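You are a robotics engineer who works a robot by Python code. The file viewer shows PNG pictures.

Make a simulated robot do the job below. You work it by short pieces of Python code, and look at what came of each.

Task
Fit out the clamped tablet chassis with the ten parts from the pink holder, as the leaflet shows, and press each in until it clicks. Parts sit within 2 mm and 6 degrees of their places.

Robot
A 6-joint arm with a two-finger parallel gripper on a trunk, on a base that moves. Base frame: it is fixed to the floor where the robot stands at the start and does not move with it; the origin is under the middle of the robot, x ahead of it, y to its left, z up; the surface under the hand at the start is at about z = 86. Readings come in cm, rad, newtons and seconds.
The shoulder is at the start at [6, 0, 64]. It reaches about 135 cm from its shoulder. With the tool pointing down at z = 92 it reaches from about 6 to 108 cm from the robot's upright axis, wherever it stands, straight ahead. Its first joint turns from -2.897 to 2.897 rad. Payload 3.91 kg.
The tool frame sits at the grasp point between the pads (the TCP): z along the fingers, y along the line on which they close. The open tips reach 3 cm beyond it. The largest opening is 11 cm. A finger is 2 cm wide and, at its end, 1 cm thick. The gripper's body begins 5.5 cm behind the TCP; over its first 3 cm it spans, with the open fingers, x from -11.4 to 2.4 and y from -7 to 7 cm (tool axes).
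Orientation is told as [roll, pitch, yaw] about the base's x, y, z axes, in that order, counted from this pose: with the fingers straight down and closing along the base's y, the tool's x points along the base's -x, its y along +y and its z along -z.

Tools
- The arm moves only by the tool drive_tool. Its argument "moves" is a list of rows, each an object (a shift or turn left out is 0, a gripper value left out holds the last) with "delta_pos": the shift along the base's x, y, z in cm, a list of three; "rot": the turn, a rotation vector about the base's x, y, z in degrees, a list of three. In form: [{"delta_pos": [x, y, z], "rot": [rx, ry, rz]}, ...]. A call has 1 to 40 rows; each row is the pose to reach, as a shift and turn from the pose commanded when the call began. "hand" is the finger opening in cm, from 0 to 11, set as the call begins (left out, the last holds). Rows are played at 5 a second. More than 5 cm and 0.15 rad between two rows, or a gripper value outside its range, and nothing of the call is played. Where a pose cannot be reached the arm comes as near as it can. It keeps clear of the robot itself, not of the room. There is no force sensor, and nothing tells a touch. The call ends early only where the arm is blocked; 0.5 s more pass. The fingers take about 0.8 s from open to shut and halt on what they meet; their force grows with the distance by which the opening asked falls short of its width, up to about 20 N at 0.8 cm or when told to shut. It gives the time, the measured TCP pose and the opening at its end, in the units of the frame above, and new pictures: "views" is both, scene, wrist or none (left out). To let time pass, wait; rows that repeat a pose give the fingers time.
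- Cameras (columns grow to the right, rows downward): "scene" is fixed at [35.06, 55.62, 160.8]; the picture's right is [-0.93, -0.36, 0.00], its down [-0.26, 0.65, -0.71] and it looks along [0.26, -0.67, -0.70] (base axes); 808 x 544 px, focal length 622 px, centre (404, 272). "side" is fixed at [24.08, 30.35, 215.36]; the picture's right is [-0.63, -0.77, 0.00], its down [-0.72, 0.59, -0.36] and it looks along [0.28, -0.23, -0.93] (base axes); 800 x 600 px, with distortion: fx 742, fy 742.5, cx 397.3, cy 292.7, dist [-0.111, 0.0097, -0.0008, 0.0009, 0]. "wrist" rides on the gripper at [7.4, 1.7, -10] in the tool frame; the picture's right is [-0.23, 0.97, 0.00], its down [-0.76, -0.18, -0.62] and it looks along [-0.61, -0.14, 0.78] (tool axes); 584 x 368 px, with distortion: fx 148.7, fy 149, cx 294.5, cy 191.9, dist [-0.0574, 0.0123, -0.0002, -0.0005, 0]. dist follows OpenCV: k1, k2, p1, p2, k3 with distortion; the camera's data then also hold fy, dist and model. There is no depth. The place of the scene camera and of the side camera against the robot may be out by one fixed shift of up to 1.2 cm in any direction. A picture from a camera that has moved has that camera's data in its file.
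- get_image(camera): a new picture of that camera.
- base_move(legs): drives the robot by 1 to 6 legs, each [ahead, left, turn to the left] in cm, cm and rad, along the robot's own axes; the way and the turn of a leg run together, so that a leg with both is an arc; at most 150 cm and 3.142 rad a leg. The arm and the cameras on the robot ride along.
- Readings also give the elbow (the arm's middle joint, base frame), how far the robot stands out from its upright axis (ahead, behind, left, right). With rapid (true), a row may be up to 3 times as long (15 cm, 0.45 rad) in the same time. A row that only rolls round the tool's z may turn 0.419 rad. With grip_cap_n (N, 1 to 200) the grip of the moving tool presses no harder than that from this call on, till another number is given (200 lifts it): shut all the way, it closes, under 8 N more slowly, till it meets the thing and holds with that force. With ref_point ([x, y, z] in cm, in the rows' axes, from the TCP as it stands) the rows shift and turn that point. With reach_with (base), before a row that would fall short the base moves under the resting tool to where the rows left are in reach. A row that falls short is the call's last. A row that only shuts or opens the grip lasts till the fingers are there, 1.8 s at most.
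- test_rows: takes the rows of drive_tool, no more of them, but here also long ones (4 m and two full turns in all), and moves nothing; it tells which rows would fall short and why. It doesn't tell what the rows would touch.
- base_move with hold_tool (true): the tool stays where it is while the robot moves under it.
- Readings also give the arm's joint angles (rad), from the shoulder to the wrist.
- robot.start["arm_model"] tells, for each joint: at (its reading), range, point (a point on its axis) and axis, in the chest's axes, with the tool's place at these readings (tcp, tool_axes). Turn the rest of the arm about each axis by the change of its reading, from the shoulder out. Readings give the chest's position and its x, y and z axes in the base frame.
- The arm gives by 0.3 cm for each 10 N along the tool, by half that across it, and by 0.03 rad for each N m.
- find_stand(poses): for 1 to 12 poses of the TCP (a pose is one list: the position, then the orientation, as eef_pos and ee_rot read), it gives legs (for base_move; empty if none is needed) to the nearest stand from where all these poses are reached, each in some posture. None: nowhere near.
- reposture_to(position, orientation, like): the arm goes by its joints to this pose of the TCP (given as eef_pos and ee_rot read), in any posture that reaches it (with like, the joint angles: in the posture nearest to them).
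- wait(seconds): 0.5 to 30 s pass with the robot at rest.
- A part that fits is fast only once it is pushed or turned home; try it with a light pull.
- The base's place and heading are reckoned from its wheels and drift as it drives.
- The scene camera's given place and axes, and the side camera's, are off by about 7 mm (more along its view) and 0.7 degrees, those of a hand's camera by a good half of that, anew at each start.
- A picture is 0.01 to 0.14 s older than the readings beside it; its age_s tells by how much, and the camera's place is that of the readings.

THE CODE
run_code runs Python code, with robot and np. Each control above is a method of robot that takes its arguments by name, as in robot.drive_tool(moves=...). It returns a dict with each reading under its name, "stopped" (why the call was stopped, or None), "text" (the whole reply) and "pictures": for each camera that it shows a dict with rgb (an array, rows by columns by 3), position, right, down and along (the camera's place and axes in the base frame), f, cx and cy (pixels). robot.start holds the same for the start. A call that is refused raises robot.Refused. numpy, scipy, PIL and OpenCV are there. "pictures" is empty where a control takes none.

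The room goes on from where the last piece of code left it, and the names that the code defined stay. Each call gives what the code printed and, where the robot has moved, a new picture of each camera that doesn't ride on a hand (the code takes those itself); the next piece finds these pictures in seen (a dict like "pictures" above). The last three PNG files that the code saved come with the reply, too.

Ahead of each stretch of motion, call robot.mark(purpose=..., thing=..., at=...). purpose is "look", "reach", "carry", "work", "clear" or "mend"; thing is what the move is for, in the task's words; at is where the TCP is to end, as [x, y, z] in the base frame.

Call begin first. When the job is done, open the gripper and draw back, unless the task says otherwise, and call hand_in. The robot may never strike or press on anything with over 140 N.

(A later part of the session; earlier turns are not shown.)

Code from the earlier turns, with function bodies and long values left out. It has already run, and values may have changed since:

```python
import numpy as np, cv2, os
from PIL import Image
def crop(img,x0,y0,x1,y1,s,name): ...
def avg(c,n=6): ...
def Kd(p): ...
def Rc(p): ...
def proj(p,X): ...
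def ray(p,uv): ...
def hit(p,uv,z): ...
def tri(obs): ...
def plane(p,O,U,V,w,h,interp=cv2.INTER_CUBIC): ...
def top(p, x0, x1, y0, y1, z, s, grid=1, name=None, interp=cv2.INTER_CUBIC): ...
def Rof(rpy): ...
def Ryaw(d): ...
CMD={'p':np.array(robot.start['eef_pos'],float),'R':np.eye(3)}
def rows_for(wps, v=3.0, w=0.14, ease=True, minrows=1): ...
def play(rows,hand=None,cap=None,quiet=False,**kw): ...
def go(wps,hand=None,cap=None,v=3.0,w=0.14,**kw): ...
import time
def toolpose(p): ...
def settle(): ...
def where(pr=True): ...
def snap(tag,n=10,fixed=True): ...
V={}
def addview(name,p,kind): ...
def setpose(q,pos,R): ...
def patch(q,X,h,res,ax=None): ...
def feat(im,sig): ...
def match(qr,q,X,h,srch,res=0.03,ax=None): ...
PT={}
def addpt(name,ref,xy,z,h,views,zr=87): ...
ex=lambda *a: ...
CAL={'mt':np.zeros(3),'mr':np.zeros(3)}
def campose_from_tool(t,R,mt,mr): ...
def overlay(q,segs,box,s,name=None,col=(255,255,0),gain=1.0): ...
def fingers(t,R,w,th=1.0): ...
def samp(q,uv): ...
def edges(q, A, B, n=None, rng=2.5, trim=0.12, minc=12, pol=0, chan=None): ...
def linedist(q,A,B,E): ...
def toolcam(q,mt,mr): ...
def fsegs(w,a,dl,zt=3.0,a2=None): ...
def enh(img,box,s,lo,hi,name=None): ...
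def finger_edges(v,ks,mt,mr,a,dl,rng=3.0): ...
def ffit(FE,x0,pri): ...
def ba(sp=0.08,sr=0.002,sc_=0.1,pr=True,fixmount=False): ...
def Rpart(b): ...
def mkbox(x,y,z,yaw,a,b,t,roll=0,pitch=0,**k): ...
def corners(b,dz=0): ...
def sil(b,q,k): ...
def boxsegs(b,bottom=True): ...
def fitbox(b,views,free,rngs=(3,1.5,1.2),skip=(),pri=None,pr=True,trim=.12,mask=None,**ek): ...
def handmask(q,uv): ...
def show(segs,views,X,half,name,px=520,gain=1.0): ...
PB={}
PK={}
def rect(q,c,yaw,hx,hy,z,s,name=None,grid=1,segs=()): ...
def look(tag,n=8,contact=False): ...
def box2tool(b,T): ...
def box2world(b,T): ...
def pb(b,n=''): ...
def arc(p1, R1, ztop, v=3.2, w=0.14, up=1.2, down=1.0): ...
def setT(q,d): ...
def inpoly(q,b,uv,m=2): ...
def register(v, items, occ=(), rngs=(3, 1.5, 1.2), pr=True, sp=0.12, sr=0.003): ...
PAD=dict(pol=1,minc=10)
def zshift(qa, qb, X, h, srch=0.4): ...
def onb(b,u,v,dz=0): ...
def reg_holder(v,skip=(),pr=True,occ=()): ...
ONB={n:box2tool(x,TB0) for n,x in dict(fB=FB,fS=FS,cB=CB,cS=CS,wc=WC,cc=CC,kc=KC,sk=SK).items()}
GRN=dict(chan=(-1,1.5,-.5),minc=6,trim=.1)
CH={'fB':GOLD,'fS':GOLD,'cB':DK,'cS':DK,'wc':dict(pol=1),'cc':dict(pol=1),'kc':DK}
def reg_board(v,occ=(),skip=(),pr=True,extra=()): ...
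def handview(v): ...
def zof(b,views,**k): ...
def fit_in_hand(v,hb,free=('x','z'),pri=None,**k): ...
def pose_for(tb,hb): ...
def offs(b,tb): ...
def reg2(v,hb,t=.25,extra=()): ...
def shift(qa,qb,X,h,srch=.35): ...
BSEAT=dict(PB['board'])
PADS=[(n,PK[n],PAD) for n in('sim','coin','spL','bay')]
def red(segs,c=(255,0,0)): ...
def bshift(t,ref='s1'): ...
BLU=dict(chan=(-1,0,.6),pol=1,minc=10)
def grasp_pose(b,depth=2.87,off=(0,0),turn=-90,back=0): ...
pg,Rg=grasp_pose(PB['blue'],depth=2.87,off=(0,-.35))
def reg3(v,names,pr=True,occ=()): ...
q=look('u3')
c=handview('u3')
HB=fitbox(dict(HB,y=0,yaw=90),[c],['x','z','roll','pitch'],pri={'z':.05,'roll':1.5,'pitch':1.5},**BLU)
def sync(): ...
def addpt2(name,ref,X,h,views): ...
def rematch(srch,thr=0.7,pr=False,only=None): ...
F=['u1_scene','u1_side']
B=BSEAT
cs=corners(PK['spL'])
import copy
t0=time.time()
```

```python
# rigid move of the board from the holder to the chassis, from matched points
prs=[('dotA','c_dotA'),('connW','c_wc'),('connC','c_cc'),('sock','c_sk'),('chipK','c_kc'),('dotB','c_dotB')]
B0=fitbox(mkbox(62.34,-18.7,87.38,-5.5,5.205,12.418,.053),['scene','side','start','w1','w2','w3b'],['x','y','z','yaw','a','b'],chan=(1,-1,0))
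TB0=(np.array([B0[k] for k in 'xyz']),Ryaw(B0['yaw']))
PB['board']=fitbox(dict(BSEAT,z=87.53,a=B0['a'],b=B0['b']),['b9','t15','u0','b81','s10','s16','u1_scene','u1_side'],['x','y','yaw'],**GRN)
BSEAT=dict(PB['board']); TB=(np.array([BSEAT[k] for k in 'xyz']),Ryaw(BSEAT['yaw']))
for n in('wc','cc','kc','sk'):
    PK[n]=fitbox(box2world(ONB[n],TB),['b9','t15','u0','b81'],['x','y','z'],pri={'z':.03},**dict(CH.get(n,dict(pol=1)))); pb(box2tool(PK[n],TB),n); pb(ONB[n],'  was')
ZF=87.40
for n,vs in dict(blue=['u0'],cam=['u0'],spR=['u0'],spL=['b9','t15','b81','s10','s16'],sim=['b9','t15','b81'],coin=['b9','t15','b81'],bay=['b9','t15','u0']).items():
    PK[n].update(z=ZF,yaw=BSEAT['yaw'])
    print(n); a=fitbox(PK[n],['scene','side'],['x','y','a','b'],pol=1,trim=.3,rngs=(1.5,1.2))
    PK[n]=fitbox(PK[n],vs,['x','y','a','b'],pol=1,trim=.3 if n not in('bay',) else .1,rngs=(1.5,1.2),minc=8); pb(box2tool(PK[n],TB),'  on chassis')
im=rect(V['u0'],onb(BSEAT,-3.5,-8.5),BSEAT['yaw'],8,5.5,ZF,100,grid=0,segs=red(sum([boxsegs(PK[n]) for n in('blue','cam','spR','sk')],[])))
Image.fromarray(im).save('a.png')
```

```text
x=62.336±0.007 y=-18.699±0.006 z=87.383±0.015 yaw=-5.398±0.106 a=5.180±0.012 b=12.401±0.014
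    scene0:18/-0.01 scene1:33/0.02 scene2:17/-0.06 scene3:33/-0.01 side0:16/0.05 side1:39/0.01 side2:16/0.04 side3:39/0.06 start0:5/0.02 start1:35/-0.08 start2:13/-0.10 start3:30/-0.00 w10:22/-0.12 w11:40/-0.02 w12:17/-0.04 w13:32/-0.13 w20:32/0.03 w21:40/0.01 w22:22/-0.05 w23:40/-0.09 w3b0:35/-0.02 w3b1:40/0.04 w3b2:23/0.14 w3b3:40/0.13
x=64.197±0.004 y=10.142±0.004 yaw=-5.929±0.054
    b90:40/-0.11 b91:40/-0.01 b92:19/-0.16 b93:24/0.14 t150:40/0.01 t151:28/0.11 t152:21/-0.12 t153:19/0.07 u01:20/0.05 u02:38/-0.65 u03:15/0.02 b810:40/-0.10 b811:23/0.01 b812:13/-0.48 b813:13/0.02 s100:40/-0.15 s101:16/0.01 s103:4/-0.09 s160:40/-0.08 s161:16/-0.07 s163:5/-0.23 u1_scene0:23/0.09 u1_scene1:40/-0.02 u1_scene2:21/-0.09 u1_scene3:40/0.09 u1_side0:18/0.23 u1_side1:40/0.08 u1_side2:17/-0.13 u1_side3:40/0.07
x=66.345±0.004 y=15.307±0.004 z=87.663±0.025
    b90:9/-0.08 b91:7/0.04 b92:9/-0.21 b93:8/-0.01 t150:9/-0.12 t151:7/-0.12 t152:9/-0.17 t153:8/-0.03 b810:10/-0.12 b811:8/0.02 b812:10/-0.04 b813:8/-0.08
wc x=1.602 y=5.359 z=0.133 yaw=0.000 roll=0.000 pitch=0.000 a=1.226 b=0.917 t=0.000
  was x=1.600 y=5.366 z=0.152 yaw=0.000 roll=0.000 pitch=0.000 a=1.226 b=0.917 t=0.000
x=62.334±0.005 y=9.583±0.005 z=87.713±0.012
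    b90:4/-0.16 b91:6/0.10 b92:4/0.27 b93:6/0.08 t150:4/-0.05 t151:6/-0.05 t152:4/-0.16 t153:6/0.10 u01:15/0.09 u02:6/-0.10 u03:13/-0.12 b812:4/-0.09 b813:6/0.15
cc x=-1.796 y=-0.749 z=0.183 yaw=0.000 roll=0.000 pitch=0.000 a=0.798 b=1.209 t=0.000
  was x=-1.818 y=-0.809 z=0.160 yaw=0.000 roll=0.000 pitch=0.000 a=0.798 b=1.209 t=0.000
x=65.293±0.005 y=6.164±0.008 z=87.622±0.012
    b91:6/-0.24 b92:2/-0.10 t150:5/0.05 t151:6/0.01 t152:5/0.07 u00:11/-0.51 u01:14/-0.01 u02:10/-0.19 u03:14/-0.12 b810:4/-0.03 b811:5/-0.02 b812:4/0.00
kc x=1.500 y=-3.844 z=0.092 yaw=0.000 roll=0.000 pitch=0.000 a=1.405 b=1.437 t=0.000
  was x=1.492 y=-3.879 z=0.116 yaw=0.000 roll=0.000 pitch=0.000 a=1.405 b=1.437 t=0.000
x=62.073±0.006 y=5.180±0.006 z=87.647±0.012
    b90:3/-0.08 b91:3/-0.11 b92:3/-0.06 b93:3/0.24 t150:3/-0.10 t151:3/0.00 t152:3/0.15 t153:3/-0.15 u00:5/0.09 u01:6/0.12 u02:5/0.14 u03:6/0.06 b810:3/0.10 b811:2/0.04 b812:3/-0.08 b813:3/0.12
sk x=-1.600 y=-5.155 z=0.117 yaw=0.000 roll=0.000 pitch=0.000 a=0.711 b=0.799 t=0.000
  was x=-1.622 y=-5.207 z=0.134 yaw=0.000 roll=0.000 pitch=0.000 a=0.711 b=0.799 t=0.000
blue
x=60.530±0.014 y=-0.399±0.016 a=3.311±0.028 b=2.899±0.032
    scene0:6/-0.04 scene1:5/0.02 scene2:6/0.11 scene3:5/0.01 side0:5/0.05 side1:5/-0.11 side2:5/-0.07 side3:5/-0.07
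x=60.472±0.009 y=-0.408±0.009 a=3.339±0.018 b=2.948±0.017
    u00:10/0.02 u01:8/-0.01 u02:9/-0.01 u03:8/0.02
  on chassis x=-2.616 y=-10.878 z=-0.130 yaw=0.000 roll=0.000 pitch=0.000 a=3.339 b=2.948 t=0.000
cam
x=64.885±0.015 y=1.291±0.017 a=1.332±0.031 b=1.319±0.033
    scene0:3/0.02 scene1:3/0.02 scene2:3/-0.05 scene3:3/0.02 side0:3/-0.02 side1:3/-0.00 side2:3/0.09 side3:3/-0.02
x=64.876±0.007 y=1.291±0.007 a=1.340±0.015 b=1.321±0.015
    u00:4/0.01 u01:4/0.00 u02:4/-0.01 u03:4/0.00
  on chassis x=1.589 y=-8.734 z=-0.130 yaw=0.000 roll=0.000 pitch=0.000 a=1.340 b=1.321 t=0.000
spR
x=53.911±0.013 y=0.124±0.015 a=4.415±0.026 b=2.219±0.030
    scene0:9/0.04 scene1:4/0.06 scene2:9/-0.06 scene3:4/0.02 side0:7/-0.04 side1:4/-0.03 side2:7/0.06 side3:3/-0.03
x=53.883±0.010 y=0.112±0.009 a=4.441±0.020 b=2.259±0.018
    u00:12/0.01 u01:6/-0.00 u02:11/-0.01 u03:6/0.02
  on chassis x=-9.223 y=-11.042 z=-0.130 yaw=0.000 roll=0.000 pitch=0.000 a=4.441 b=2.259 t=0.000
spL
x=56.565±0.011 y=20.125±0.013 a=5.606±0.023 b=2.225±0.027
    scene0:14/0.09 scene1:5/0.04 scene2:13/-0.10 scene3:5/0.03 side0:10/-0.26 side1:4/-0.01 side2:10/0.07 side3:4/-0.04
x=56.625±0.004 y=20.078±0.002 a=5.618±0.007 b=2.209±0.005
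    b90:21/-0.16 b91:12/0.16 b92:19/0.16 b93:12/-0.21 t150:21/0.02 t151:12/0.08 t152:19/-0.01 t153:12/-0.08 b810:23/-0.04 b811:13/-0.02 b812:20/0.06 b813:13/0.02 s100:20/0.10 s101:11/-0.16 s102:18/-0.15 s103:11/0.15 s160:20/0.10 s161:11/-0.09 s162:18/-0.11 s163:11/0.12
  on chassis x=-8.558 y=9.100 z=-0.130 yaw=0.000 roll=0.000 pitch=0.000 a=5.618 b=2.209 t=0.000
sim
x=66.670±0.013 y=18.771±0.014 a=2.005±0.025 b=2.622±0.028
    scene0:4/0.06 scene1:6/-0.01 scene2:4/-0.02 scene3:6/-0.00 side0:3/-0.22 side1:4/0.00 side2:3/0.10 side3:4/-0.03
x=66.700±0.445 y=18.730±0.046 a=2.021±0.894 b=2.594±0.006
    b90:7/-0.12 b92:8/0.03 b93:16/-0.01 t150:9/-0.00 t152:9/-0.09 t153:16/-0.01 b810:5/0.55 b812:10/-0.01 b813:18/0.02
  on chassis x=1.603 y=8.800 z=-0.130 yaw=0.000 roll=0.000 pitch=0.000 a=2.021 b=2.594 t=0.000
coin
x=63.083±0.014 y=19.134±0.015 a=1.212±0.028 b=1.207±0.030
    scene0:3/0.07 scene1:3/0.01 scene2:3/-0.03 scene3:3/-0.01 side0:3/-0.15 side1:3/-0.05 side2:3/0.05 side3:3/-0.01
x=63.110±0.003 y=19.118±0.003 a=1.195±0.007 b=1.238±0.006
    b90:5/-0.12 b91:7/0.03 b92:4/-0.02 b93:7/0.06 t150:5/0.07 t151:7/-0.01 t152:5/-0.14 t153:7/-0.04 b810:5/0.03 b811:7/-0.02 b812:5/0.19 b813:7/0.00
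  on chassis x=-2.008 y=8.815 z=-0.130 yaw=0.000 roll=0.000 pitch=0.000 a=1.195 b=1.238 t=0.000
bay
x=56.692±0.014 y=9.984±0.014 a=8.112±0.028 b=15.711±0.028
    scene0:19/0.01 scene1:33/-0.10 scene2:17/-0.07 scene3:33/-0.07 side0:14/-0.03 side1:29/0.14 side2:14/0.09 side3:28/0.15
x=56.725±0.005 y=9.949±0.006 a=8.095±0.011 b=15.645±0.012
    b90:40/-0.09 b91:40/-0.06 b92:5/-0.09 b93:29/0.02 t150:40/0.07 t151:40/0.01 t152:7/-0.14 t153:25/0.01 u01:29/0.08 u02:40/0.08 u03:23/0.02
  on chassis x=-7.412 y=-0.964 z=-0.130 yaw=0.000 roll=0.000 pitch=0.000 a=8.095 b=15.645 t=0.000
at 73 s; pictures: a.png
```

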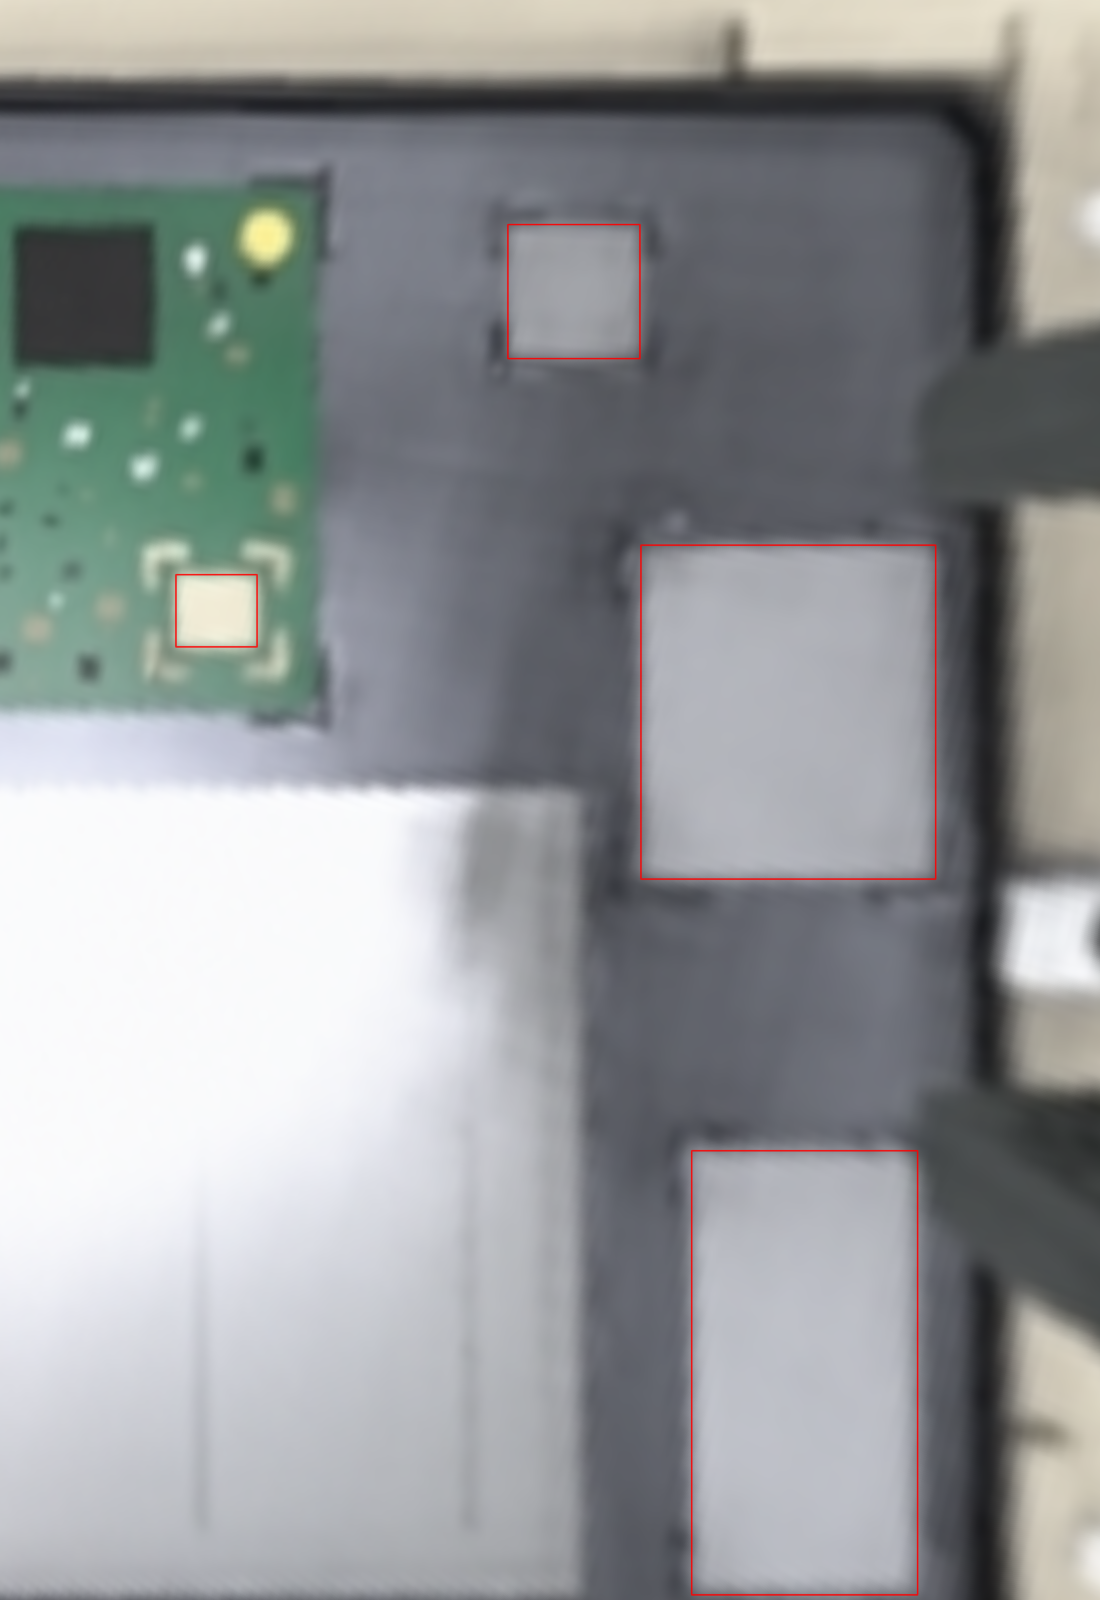

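```python
print(CMD); pb(HB)
for k in ['blue','spR']: print(k,{a:round(float(b),3) for a,b in PK[k].items()})
print(V['u3'].keys())
import os; print(os.getcwd(), os.listdir('.')[:50])
```

```text
{'p': array([ 49.82596394, -32.79329214,  89.68369847]), 'R': array([[ 0.07019004,  0.99649318,  0.04554886],
       [-0.929372  ,  0.04873665,  0.36591313],
       [ 0.36241004, -0.06801529,  0.92953369]])}
 x=-0.444 y=0.000 z=-2.841 yaw=90.000 roll=1.093 pitch=0.359 a=3.400 b=3.000 t=0.120
blue {'x': 60.472, 'y': -0.408, 'z': 87.4, 'yaw': -5.929, 'a': 3.339, 'b': 2.948, 't': 0.0, 'roll': 0.0, 'pitch': 0.0}
spR {'x': 53.883, 'y': 0.112, 'z': 87.4, 'yaw': -5.929, 'a': 4.441, 'b': 2.259, 't': 0.0, 'roll': 0.0, 'pitch': 0.0}
dict_keys(['position', 'right', 'down', 'along', 'f', 'cx', 'cy', 'fy', 'dist', 'model', 'age_s', 'rgb', 'sd', 'tag', 'cam', 'tcp', 'R', 'w', 'cmd', 'scene', 'side', 'kind', 'pos0', 'R0', 'contact', 'd', 'T', 'f32', '_id', 'hm'])
/workdir/runs/start0 ['now.json', '.link', '.new', 'a.png', '.mark', 'c.png', 'side0.png', 'wrist0.png', '.shown', 'scene0.png', 'printed.txt', 'pics', 'b.png']
at 73 s; pictures: none, as the robot has not moved
```

```python
from PIL import Image
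Image.fromarray(V['u3']['rgb']).resize((1168,736),Image.LANCZOS).save('a.png')
Image.fromarray(V['u3_scene']['rgb']).resize((1616,1088),Image.LANCZOS).save('b.png')
tb=mkbox(60.49,-0.41,87.53,-5.93,3.4,3.0,.12)
p,R=pose_for(tb,HB); print(p,R)
print(where())
import dis
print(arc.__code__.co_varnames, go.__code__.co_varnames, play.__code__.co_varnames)
```

```text
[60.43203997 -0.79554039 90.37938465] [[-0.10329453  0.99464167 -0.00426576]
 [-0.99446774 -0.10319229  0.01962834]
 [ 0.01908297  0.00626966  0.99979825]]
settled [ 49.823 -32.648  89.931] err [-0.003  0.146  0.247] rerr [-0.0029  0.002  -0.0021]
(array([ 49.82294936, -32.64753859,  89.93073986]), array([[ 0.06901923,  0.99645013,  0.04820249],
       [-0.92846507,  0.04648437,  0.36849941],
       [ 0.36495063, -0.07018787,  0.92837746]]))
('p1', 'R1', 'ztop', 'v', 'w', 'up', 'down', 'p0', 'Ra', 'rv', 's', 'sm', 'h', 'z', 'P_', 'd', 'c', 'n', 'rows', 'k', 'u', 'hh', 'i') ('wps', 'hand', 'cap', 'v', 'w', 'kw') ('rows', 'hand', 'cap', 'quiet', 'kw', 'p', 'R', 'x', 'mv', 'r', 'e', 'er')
at 73 s; pictures: a.png, b.png
```

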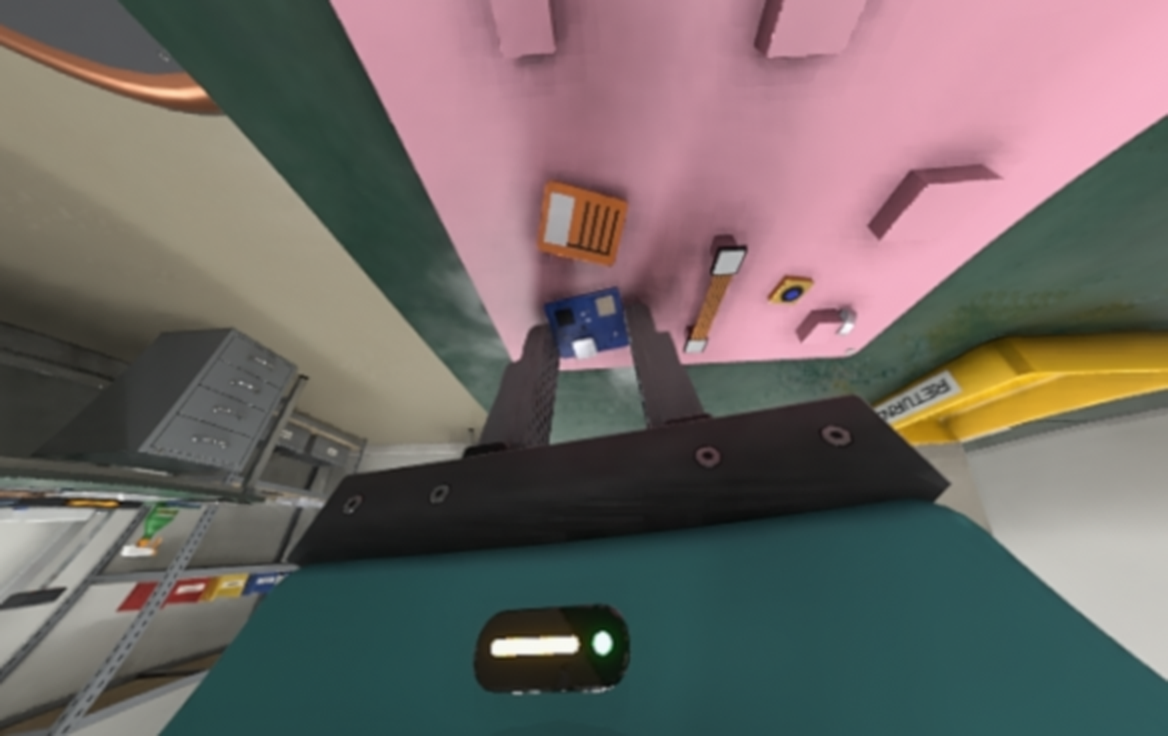

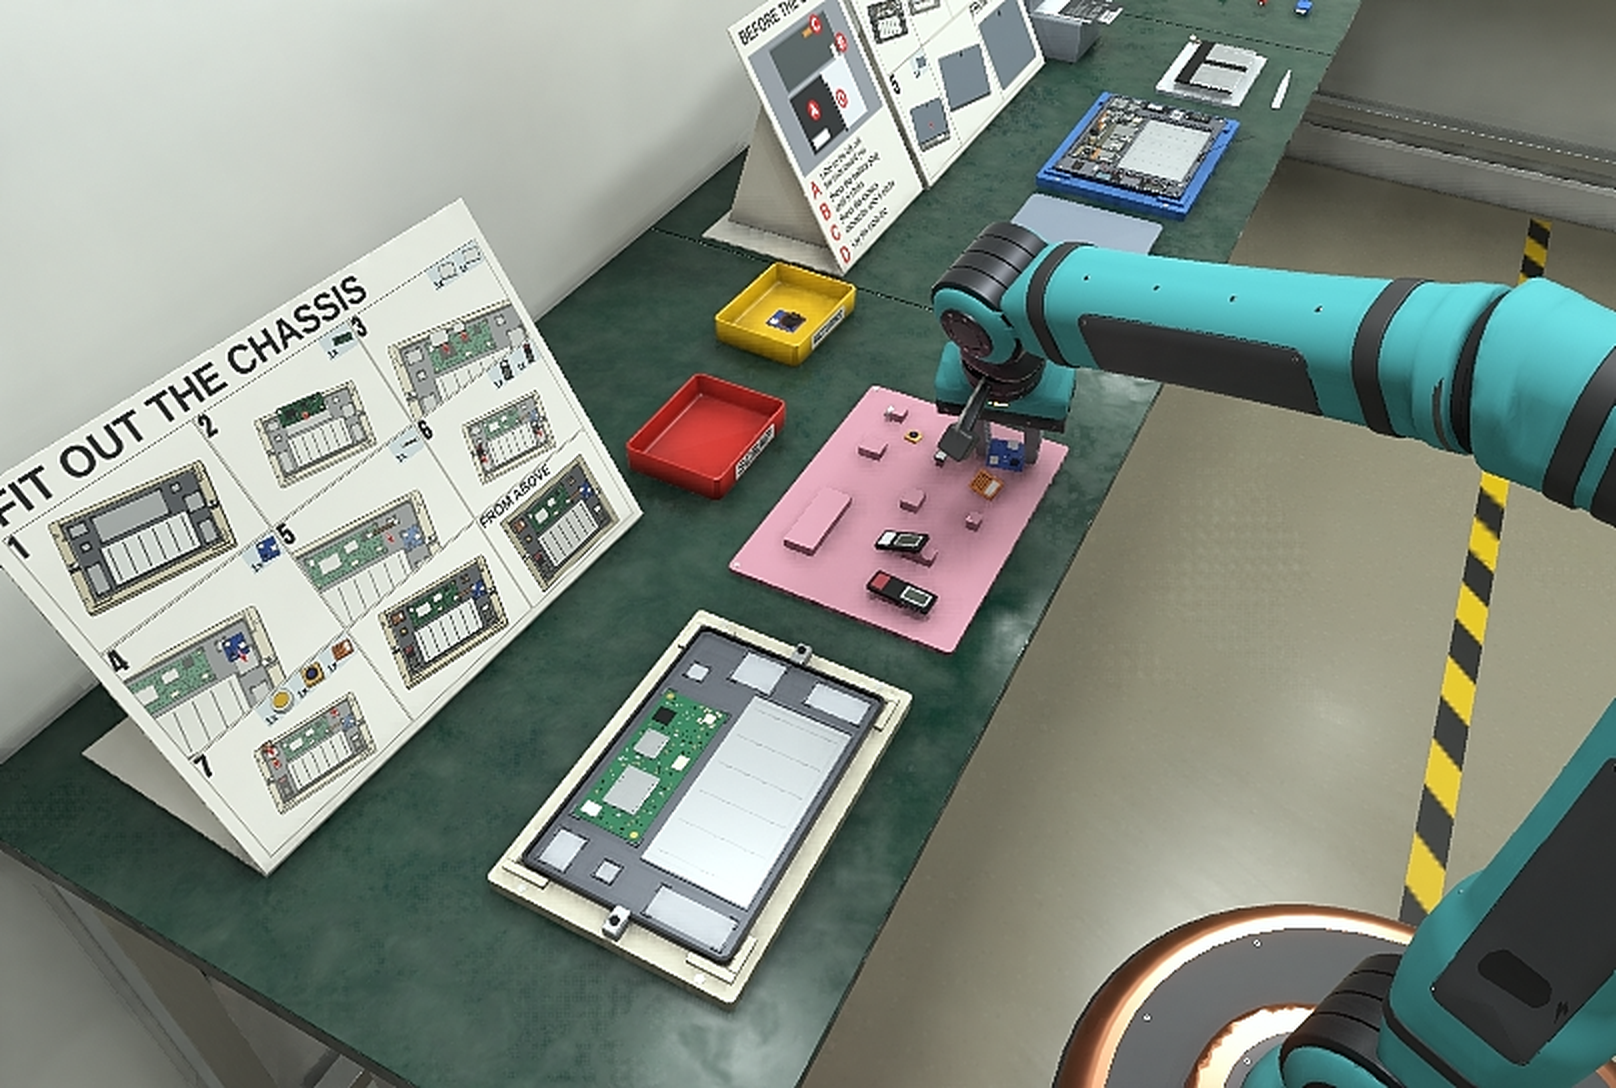

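```python
robot.mark(purpose='carry',thing='blue board',at=[float(x) for x in p])
ph=p+np.array([0,0,1.3])
rows=arc(ph,R,94.0,v=3.8)
print(len(rows))
play(rows)
look('u4')
Image.fromarray(V['u4']['rgb']).resize((1168,736),Image.LANCZOS).save('a.png')
print(V['u4']['w'])
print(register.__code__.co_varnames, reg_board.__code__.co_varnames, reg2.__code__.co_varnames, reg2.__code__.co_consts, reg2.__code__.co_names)
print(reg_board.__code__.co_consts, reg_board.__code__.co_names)
print(PADS)
```

```text
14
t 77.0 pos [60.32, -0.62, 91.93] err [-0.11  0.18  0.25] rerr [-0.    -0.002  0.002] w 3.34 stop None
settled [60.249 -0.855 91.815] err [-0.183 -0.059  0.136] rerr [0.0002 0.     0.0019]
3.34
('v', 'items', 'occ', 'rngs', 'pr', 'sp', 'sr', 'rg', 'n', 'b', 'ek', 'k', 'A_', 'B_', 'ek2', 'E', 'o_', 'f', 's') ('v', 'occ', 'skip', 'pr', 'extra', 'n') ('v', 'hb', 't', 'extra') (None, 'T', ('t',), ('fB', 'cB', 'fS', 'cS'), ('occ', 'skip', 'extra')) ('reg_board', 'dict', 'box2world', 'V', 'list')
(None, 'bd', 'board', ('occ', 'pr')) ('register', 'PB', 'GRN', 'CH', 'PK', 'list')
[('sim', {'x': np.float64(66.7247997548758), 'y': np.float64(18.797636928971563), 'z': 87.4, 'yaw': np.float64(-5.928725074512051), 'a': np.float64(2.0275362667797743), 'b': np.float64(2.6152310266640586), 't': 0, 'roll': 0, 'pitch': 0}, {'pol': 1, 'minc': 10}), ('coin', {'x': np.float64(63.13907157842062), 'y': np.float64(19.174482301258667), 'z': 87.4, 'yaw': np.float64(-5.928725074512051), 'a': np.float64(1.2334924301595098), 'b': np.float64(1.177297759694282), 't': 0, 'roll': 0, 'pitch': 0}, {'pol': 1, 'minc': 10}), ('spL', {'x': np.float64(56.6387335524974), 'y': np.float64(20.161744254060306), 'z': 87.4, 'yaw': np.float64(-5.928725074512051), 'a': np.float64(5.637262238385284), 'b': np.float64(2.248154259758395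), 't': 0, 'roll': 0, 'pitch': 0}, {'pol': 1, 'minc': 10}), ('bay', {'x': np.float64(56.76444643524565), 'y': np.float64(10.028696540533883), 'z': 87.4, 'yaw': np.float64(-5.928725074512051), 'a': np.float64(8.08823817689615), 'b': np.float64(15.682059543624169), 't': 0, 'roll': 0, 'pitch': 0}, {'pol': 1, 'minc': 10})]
at 77 s; pictures: scene, side, a.png
```

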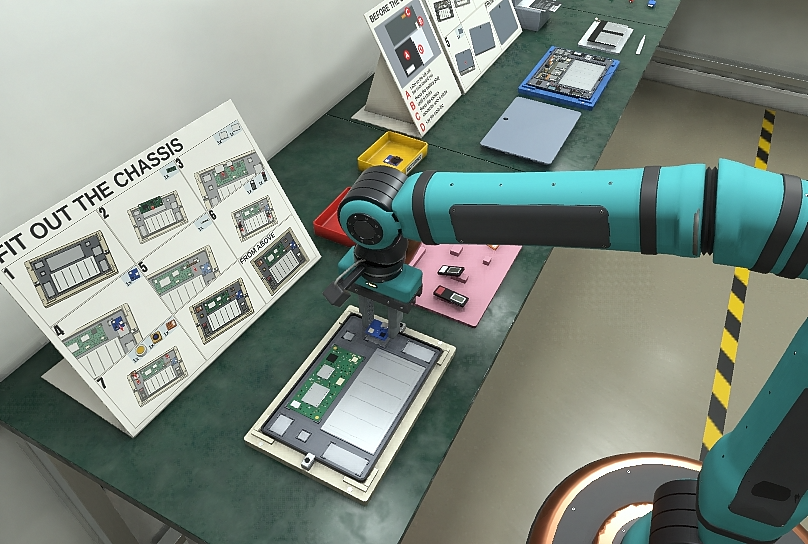

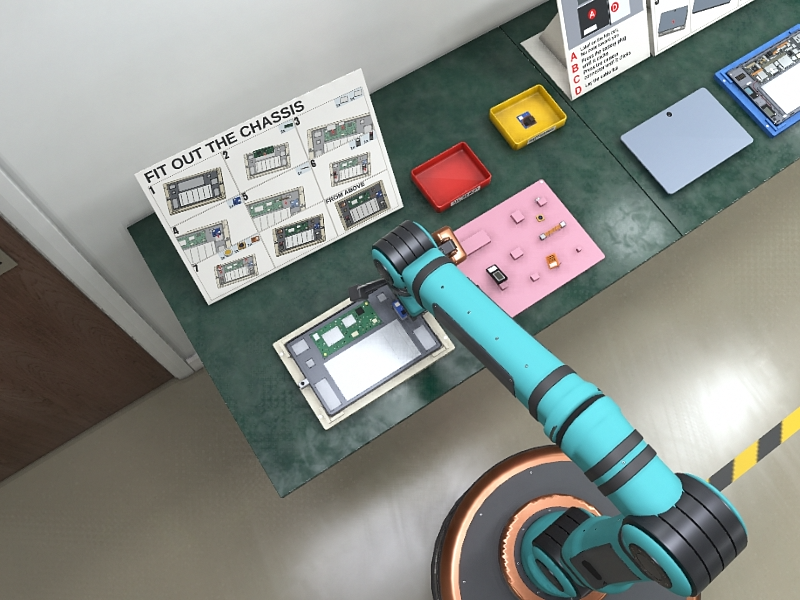

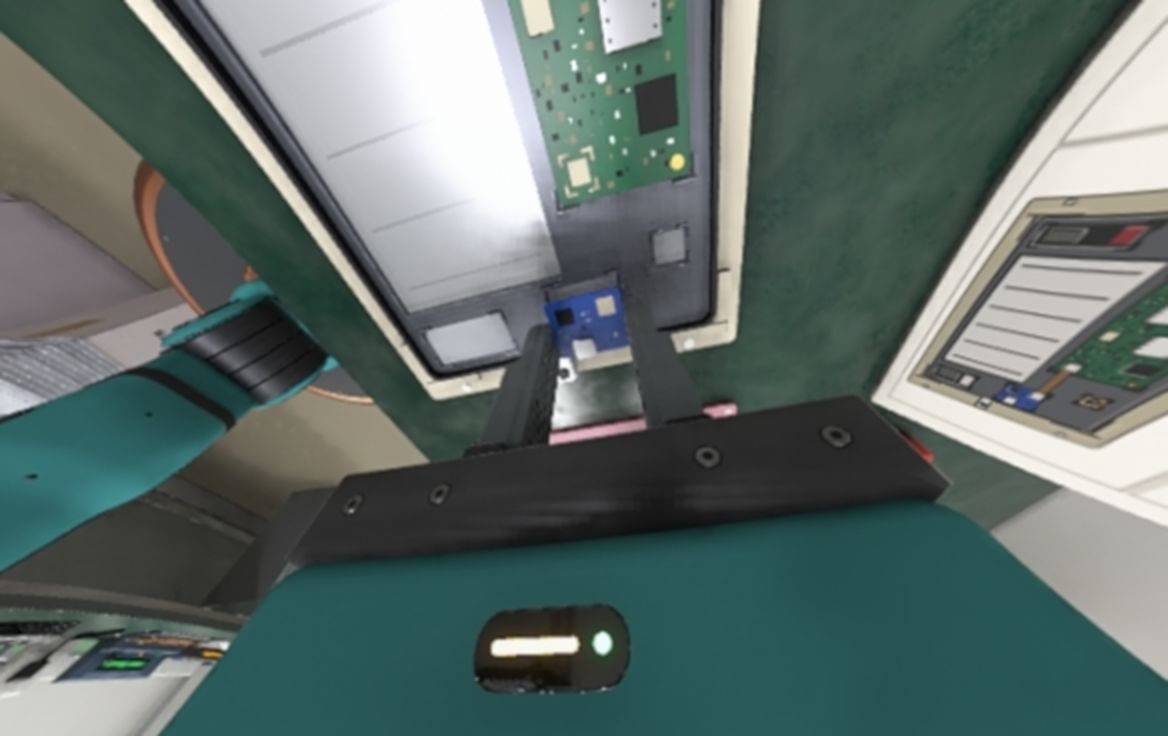

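```python
def pads(*names): return [(n,PK[n],PAD) for n in names]
print(CH)
r=reg2('u4',HB,extra=pads('cam','spR'))
T=V['u4']['T']; print(T[0], CMD['p'])
wb=box2world(HB,T); pb(wb); print(offs(wb,tb))
segs=red(boxsegs(wb,False))+red(boxsegs(PK['blue'],False),(0,255,0))+red(boxsegs(PK['cam'],False),(0,255,0))+red(boxsegs(PK['spR'],False),(0,255,0))+red(boxsegs(PB['board'],False),(255,255,0))+red(boxsegs(PK['sk'],False),(255,0,255))
show(segs,['u4','u4_scene'],np.array([60.5,0.5,88.0]),5.5,'a.png',px=800)
a=V['u3']['rgb'][135:190,262:325];b=V['u4']['rgb'][135:190,262:325]
Image.fromarray(np.hstack([a,b])).resize((126*10,550),Image.BICUBIC).save('b.png')
```

```text
{'fB': {'chan': (1, 0, -1), 'pol': 1}, 'fS': {'chan': (1, 0, -1), 'pol': 1}, 'cB': {'pol': -1, 'trim': 0.12}, 'cS': {'pol': -1, 'trim': 0.12}, 'wc': {'pol': 1}, 'cc': {'pol': 1}, 'kc': {'pol': -1, 'trim': 0.12}}
u4 T [60.389 -0.813 91.836] d [0.141 0.042 0.021] [-0.0003  0.0011 -0.0008] vs cmd [-0.043 -0.017  0.157] [-0.0001  0.0012  0.0011] sd [0.013 0.014 0.017]
    bd1:18/-0.01 bd2:38/-0.73 bd3:13/0.12 cc1:8/-0.01 cc2:6/-0.18 cc3:5/-0.22 kc0:13/-0.61 kc1:15/-0.04 kc2:12/-0.20 kc3:17/-0.04 cam0:6/-0.24 cam1:7/-0.06 cam2:7/0.08 cam3:7/-0.06 spR0:19/-0.16 spR1:10/-0.04 spR2:18/-0.13 spR3:10/0.03
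[60.38945604 -0.81276404 91.83622402] [60.43203997 -0.79554039 91.67938465]
 x=60.444 y=-0.427 z=88.987 yaw=-5.869 roll=-0.011 pitch=0.066 a=3.400 b=3.000 t=0.120
to go [ 0.046  0.017 -1.457] deg [ 0.   -0.07 -0.06]
(array([ 0.04630814,  0.01738263, -1.45674455]), array([ 0.00439238, -0.06666997, -0.06073316]))
at 77 s; pictures: a.png, b.png
```

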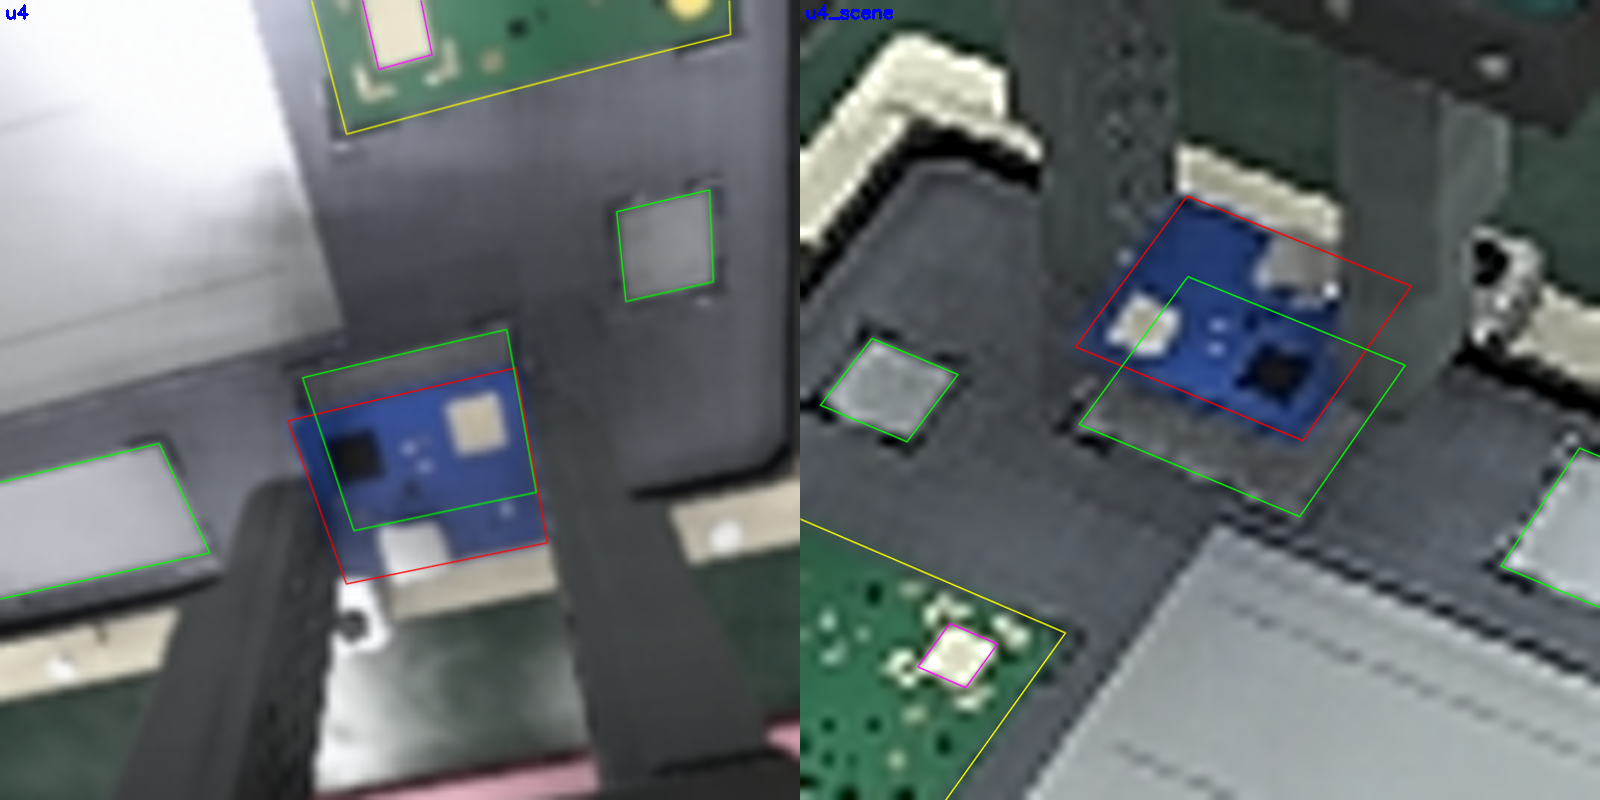

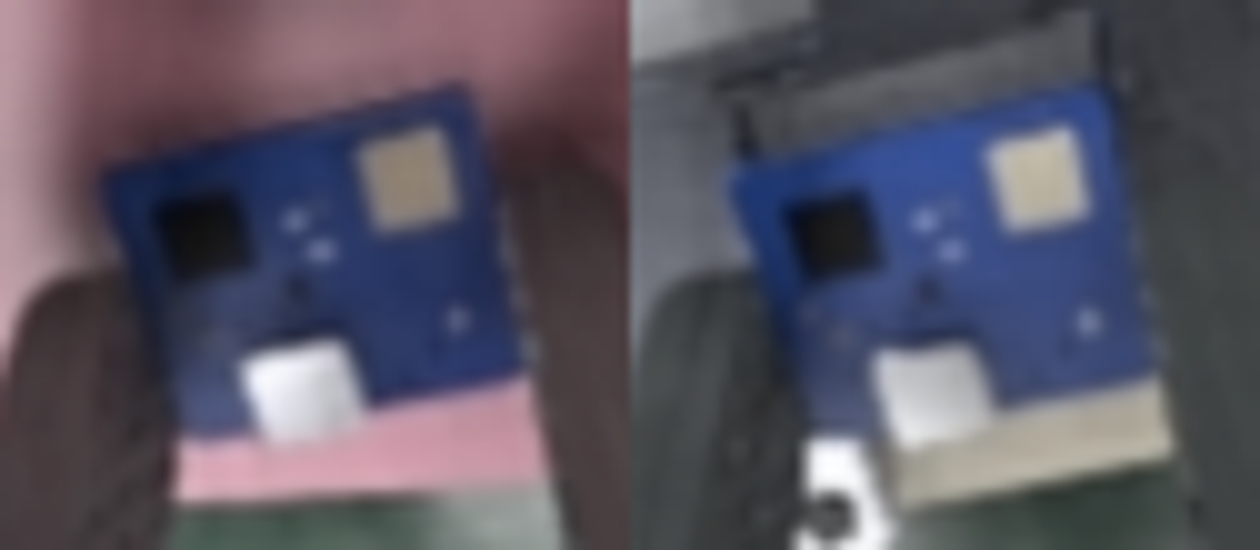

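```python
tb=mkbox(60.49,-0.42,87.80,-5.93,3.4,3.0,.12)
d,_=offs(wb,tb)
go([(CMD['p']+d+np.array([0.02,0,0.02]),CMD['R'])],v=0.7)
look('u5')
r=reg2('u5',HB,extra=pads('cam','spR'))
T=V['u5']['T']; wb=box2world(HB,T); pb(wb); offs(wb,tb)
segs=red(boxsegs(wb,False))+red(boxsegs(PK['blue'],False),(0,255,0))
show(segs,['u5','u5_scene'],np.array([60.5,-0.4,87.6]),3.5,'a.png',px=800)
show([],['u5','u5_scene'],np.array([60.5,-0.4,87.6]),3.5,'b.png',px=800,gain=1.6)
```

```text
to go [ 0.046  0.007 -1.187] deg [ 0.   -0.07 -0.06]
t 77.6 pos [60.47, -0.67, 90.73] err [-0.03  0.12  0.22] rerr [-0.    -0.002  0.002] w 3.34 stop None
settled [60.46  -0.803 90.74 ] err [-0.038 -0.014  0.228] rerr [-0.0003  0.0007  0.0029]
u5 T [60.472 -0.834 90.734] d [ 0.012 -0.032 -0.006] [-0.      0.0001 -0.0016] vs cmd [-0.026 -0.046  0.221] [-0.0004  0.0008  0.0013] sd [0.011 0.011 0.016]
    bd1:17/0.07 bd2:37/-0.89 cc1:3/0.06 cc2:7/-0.01 kc0:15/-0.63 kc1:17/-0.02 kc2:13/-0.23 kc3:19/0.06 cam0:8/-0.11 cam1:7/-0.07 cam2:8/0.14 cam3:8/0.00 spR0:20/-0.14 spR1:10/0.03 spR2:19/-0.13 spR3:10/0.06
 x=60.528 y=-0.450 z=87.884 yaw=-5.856 roll=-0.026 pitch=0.043 a=3.400 b=3.000 t=0.120
to go [-0.038  0.03  -0.084] deg [ 0.02 -0.05 -0.07]
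at 78 s; pictures: scene, side, a.png, b.png
```

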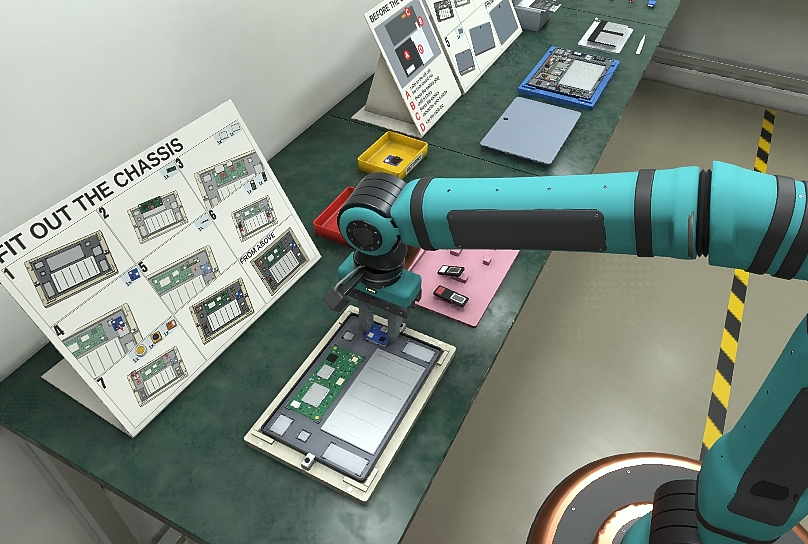

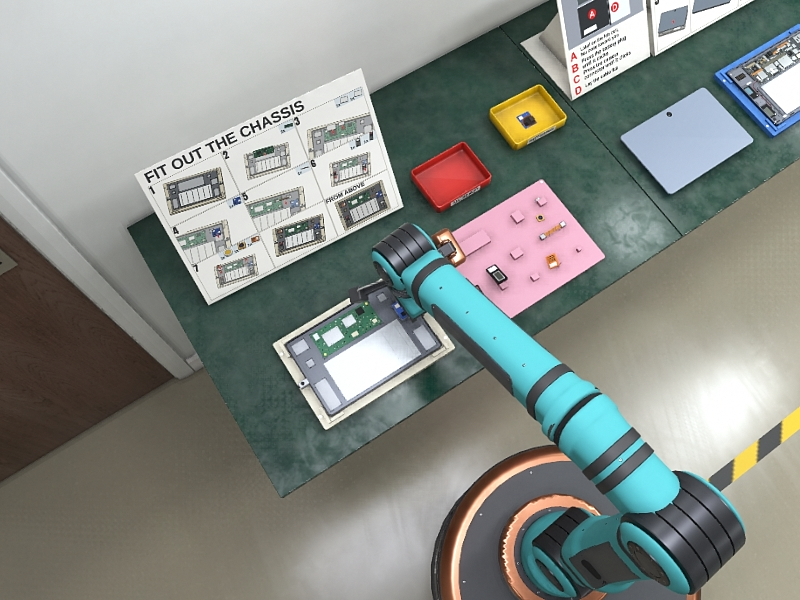

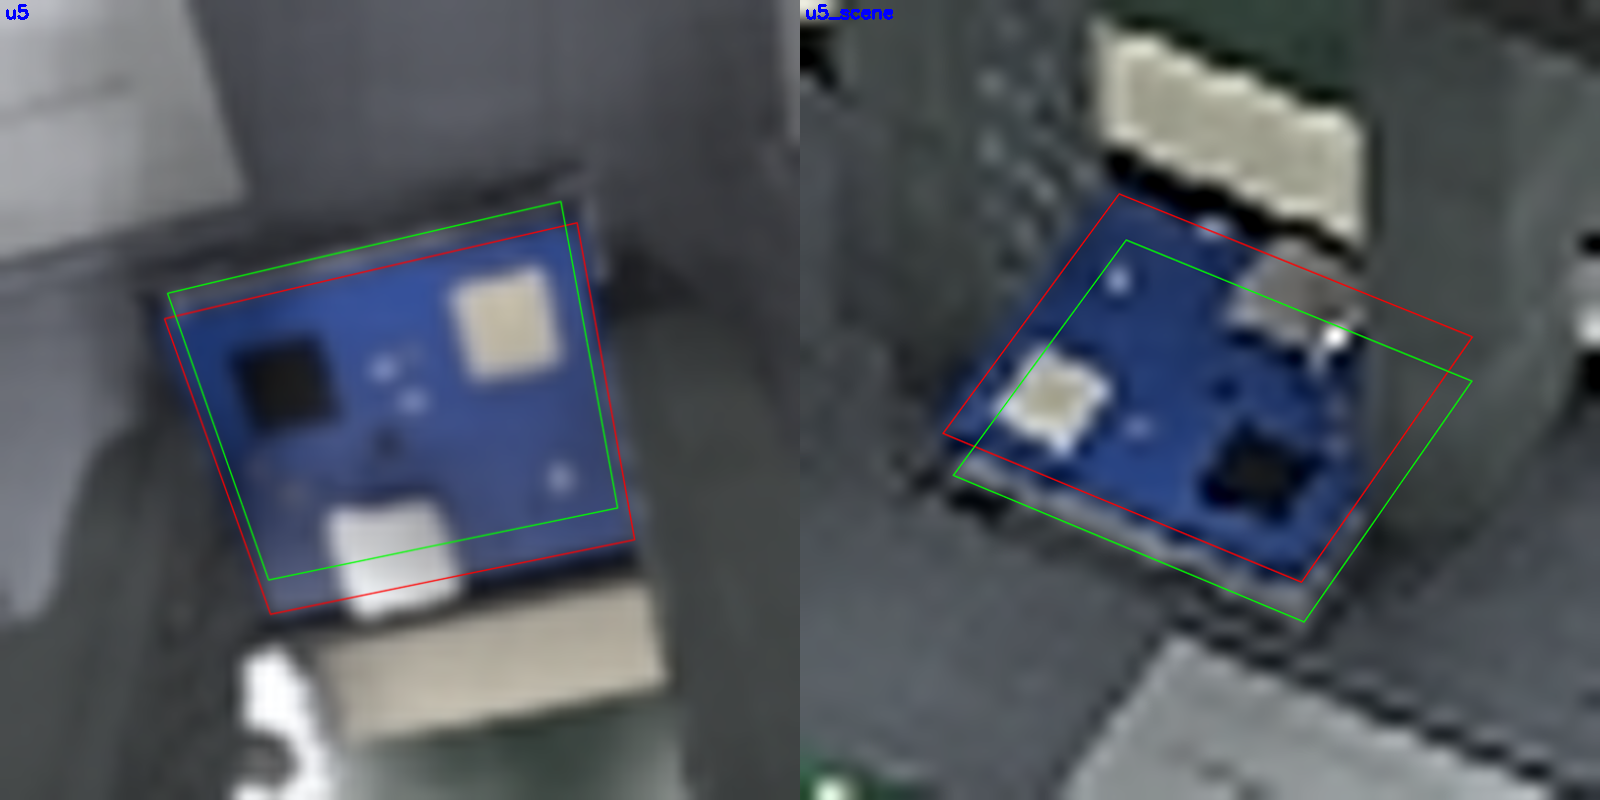

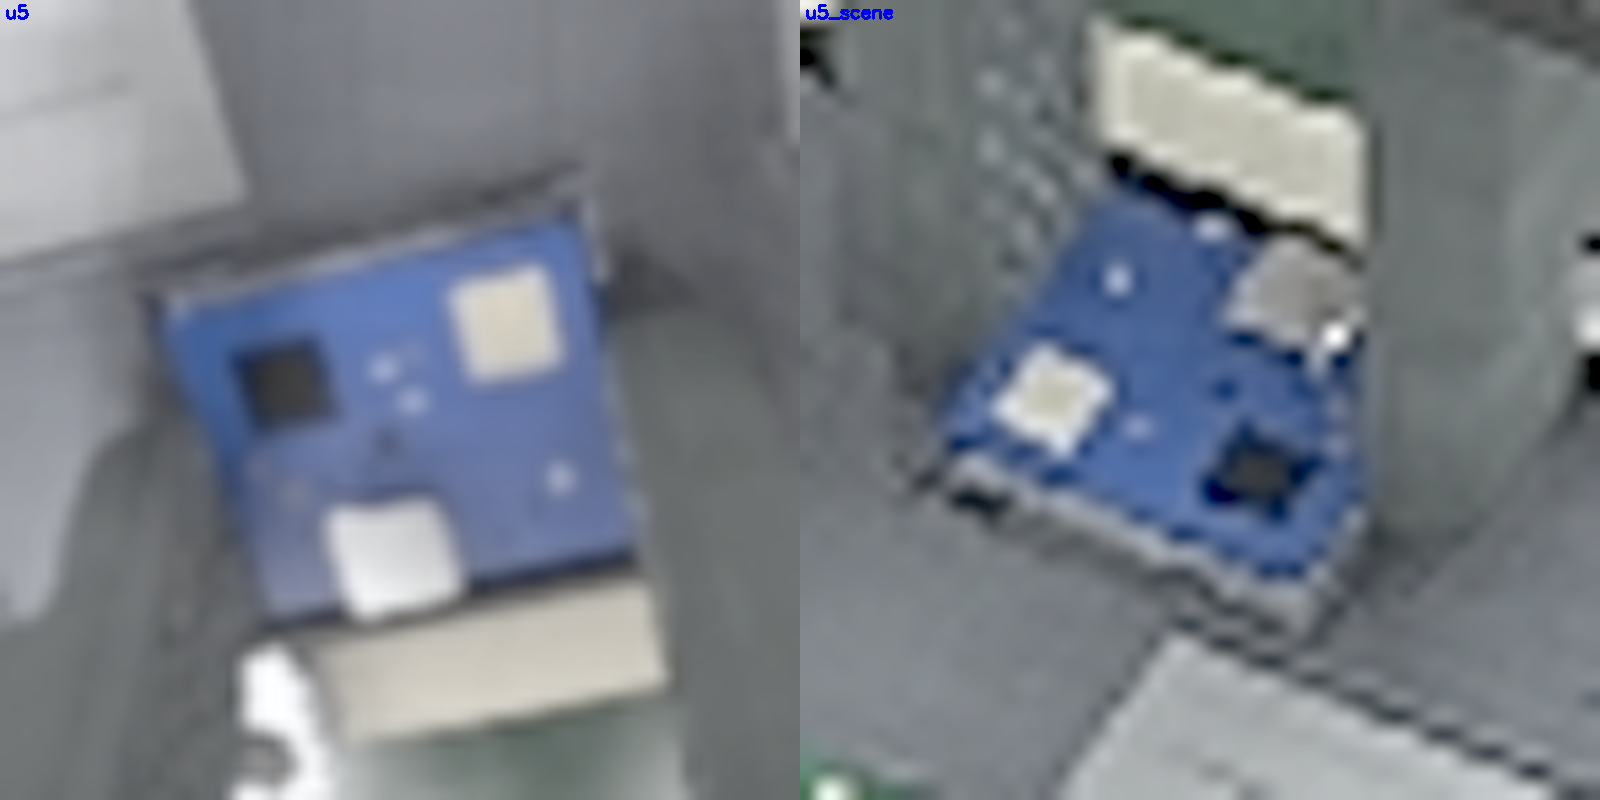

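```python
go([(CMD['p']+np.array([-0.03,0.03,-0.19]),CMD['R'])],v=0.5)
look('u6')
r=reg2('u6',HB,extra=pads('cam','spR'))
T=V['u6']['T']; wb=box2world(HB,T); pb(wb); offs(wb,tb)
segs=red(boxsegs(wb,False))+red(boxsegs(PK['blue'],False),(0,255,0))
show(segs,['u6','u6_scene'],np.array([60.5,-0.4,87.6]),3.5,'a.png',px=800,gain=1.4)
```

```text
t 78.1 pos [60.46, -0.65, 90.73] err [-0.01  0.11  0.41] rerr [-0.003  0.001  0.003] w 3.36 stop None
settled [60.419 -0.818 90.712] err [-0.049 -0.06   0.389] rerr [-0.0045  0.0009  0.0044]
u6 T [60.467 -0.821 90.734] d [ 0.048 -0.003  0.022] [ 0.0003 -0.0005 -0.0016] vs cmd [-0.001 -0.063  0.412] [-0.0042  0.0004  0.0028] sd [0.011 0.011 0.016]
    bd1:17/0.04 bd2:40/-0.76 cc1:3/-0.02 cc2:7/-0.14 kc0:15/-0.59 kc1:18/-0.05 kc2:14/-0.24 kc3:19/-0.08 cam0:8/-0.15 cam1:7/-0.11 cam2:8/0.12 cam3:8/-0.03 spR0:20/-0.17 spR1:10/0.01 spR2:19/-0.12 spR3:10/0.05
 x=60.523 y=-0.447 z=87.883 yaw=-5.768 roll=-0.243 pitch=-0.004 a=3.400 b=3.000 t=0.120
to go [-0.033  0.027 -0.083] deg [ 0.24 -0.02 -0.16]
at 78 s; pictures: scene, side, a.png
```

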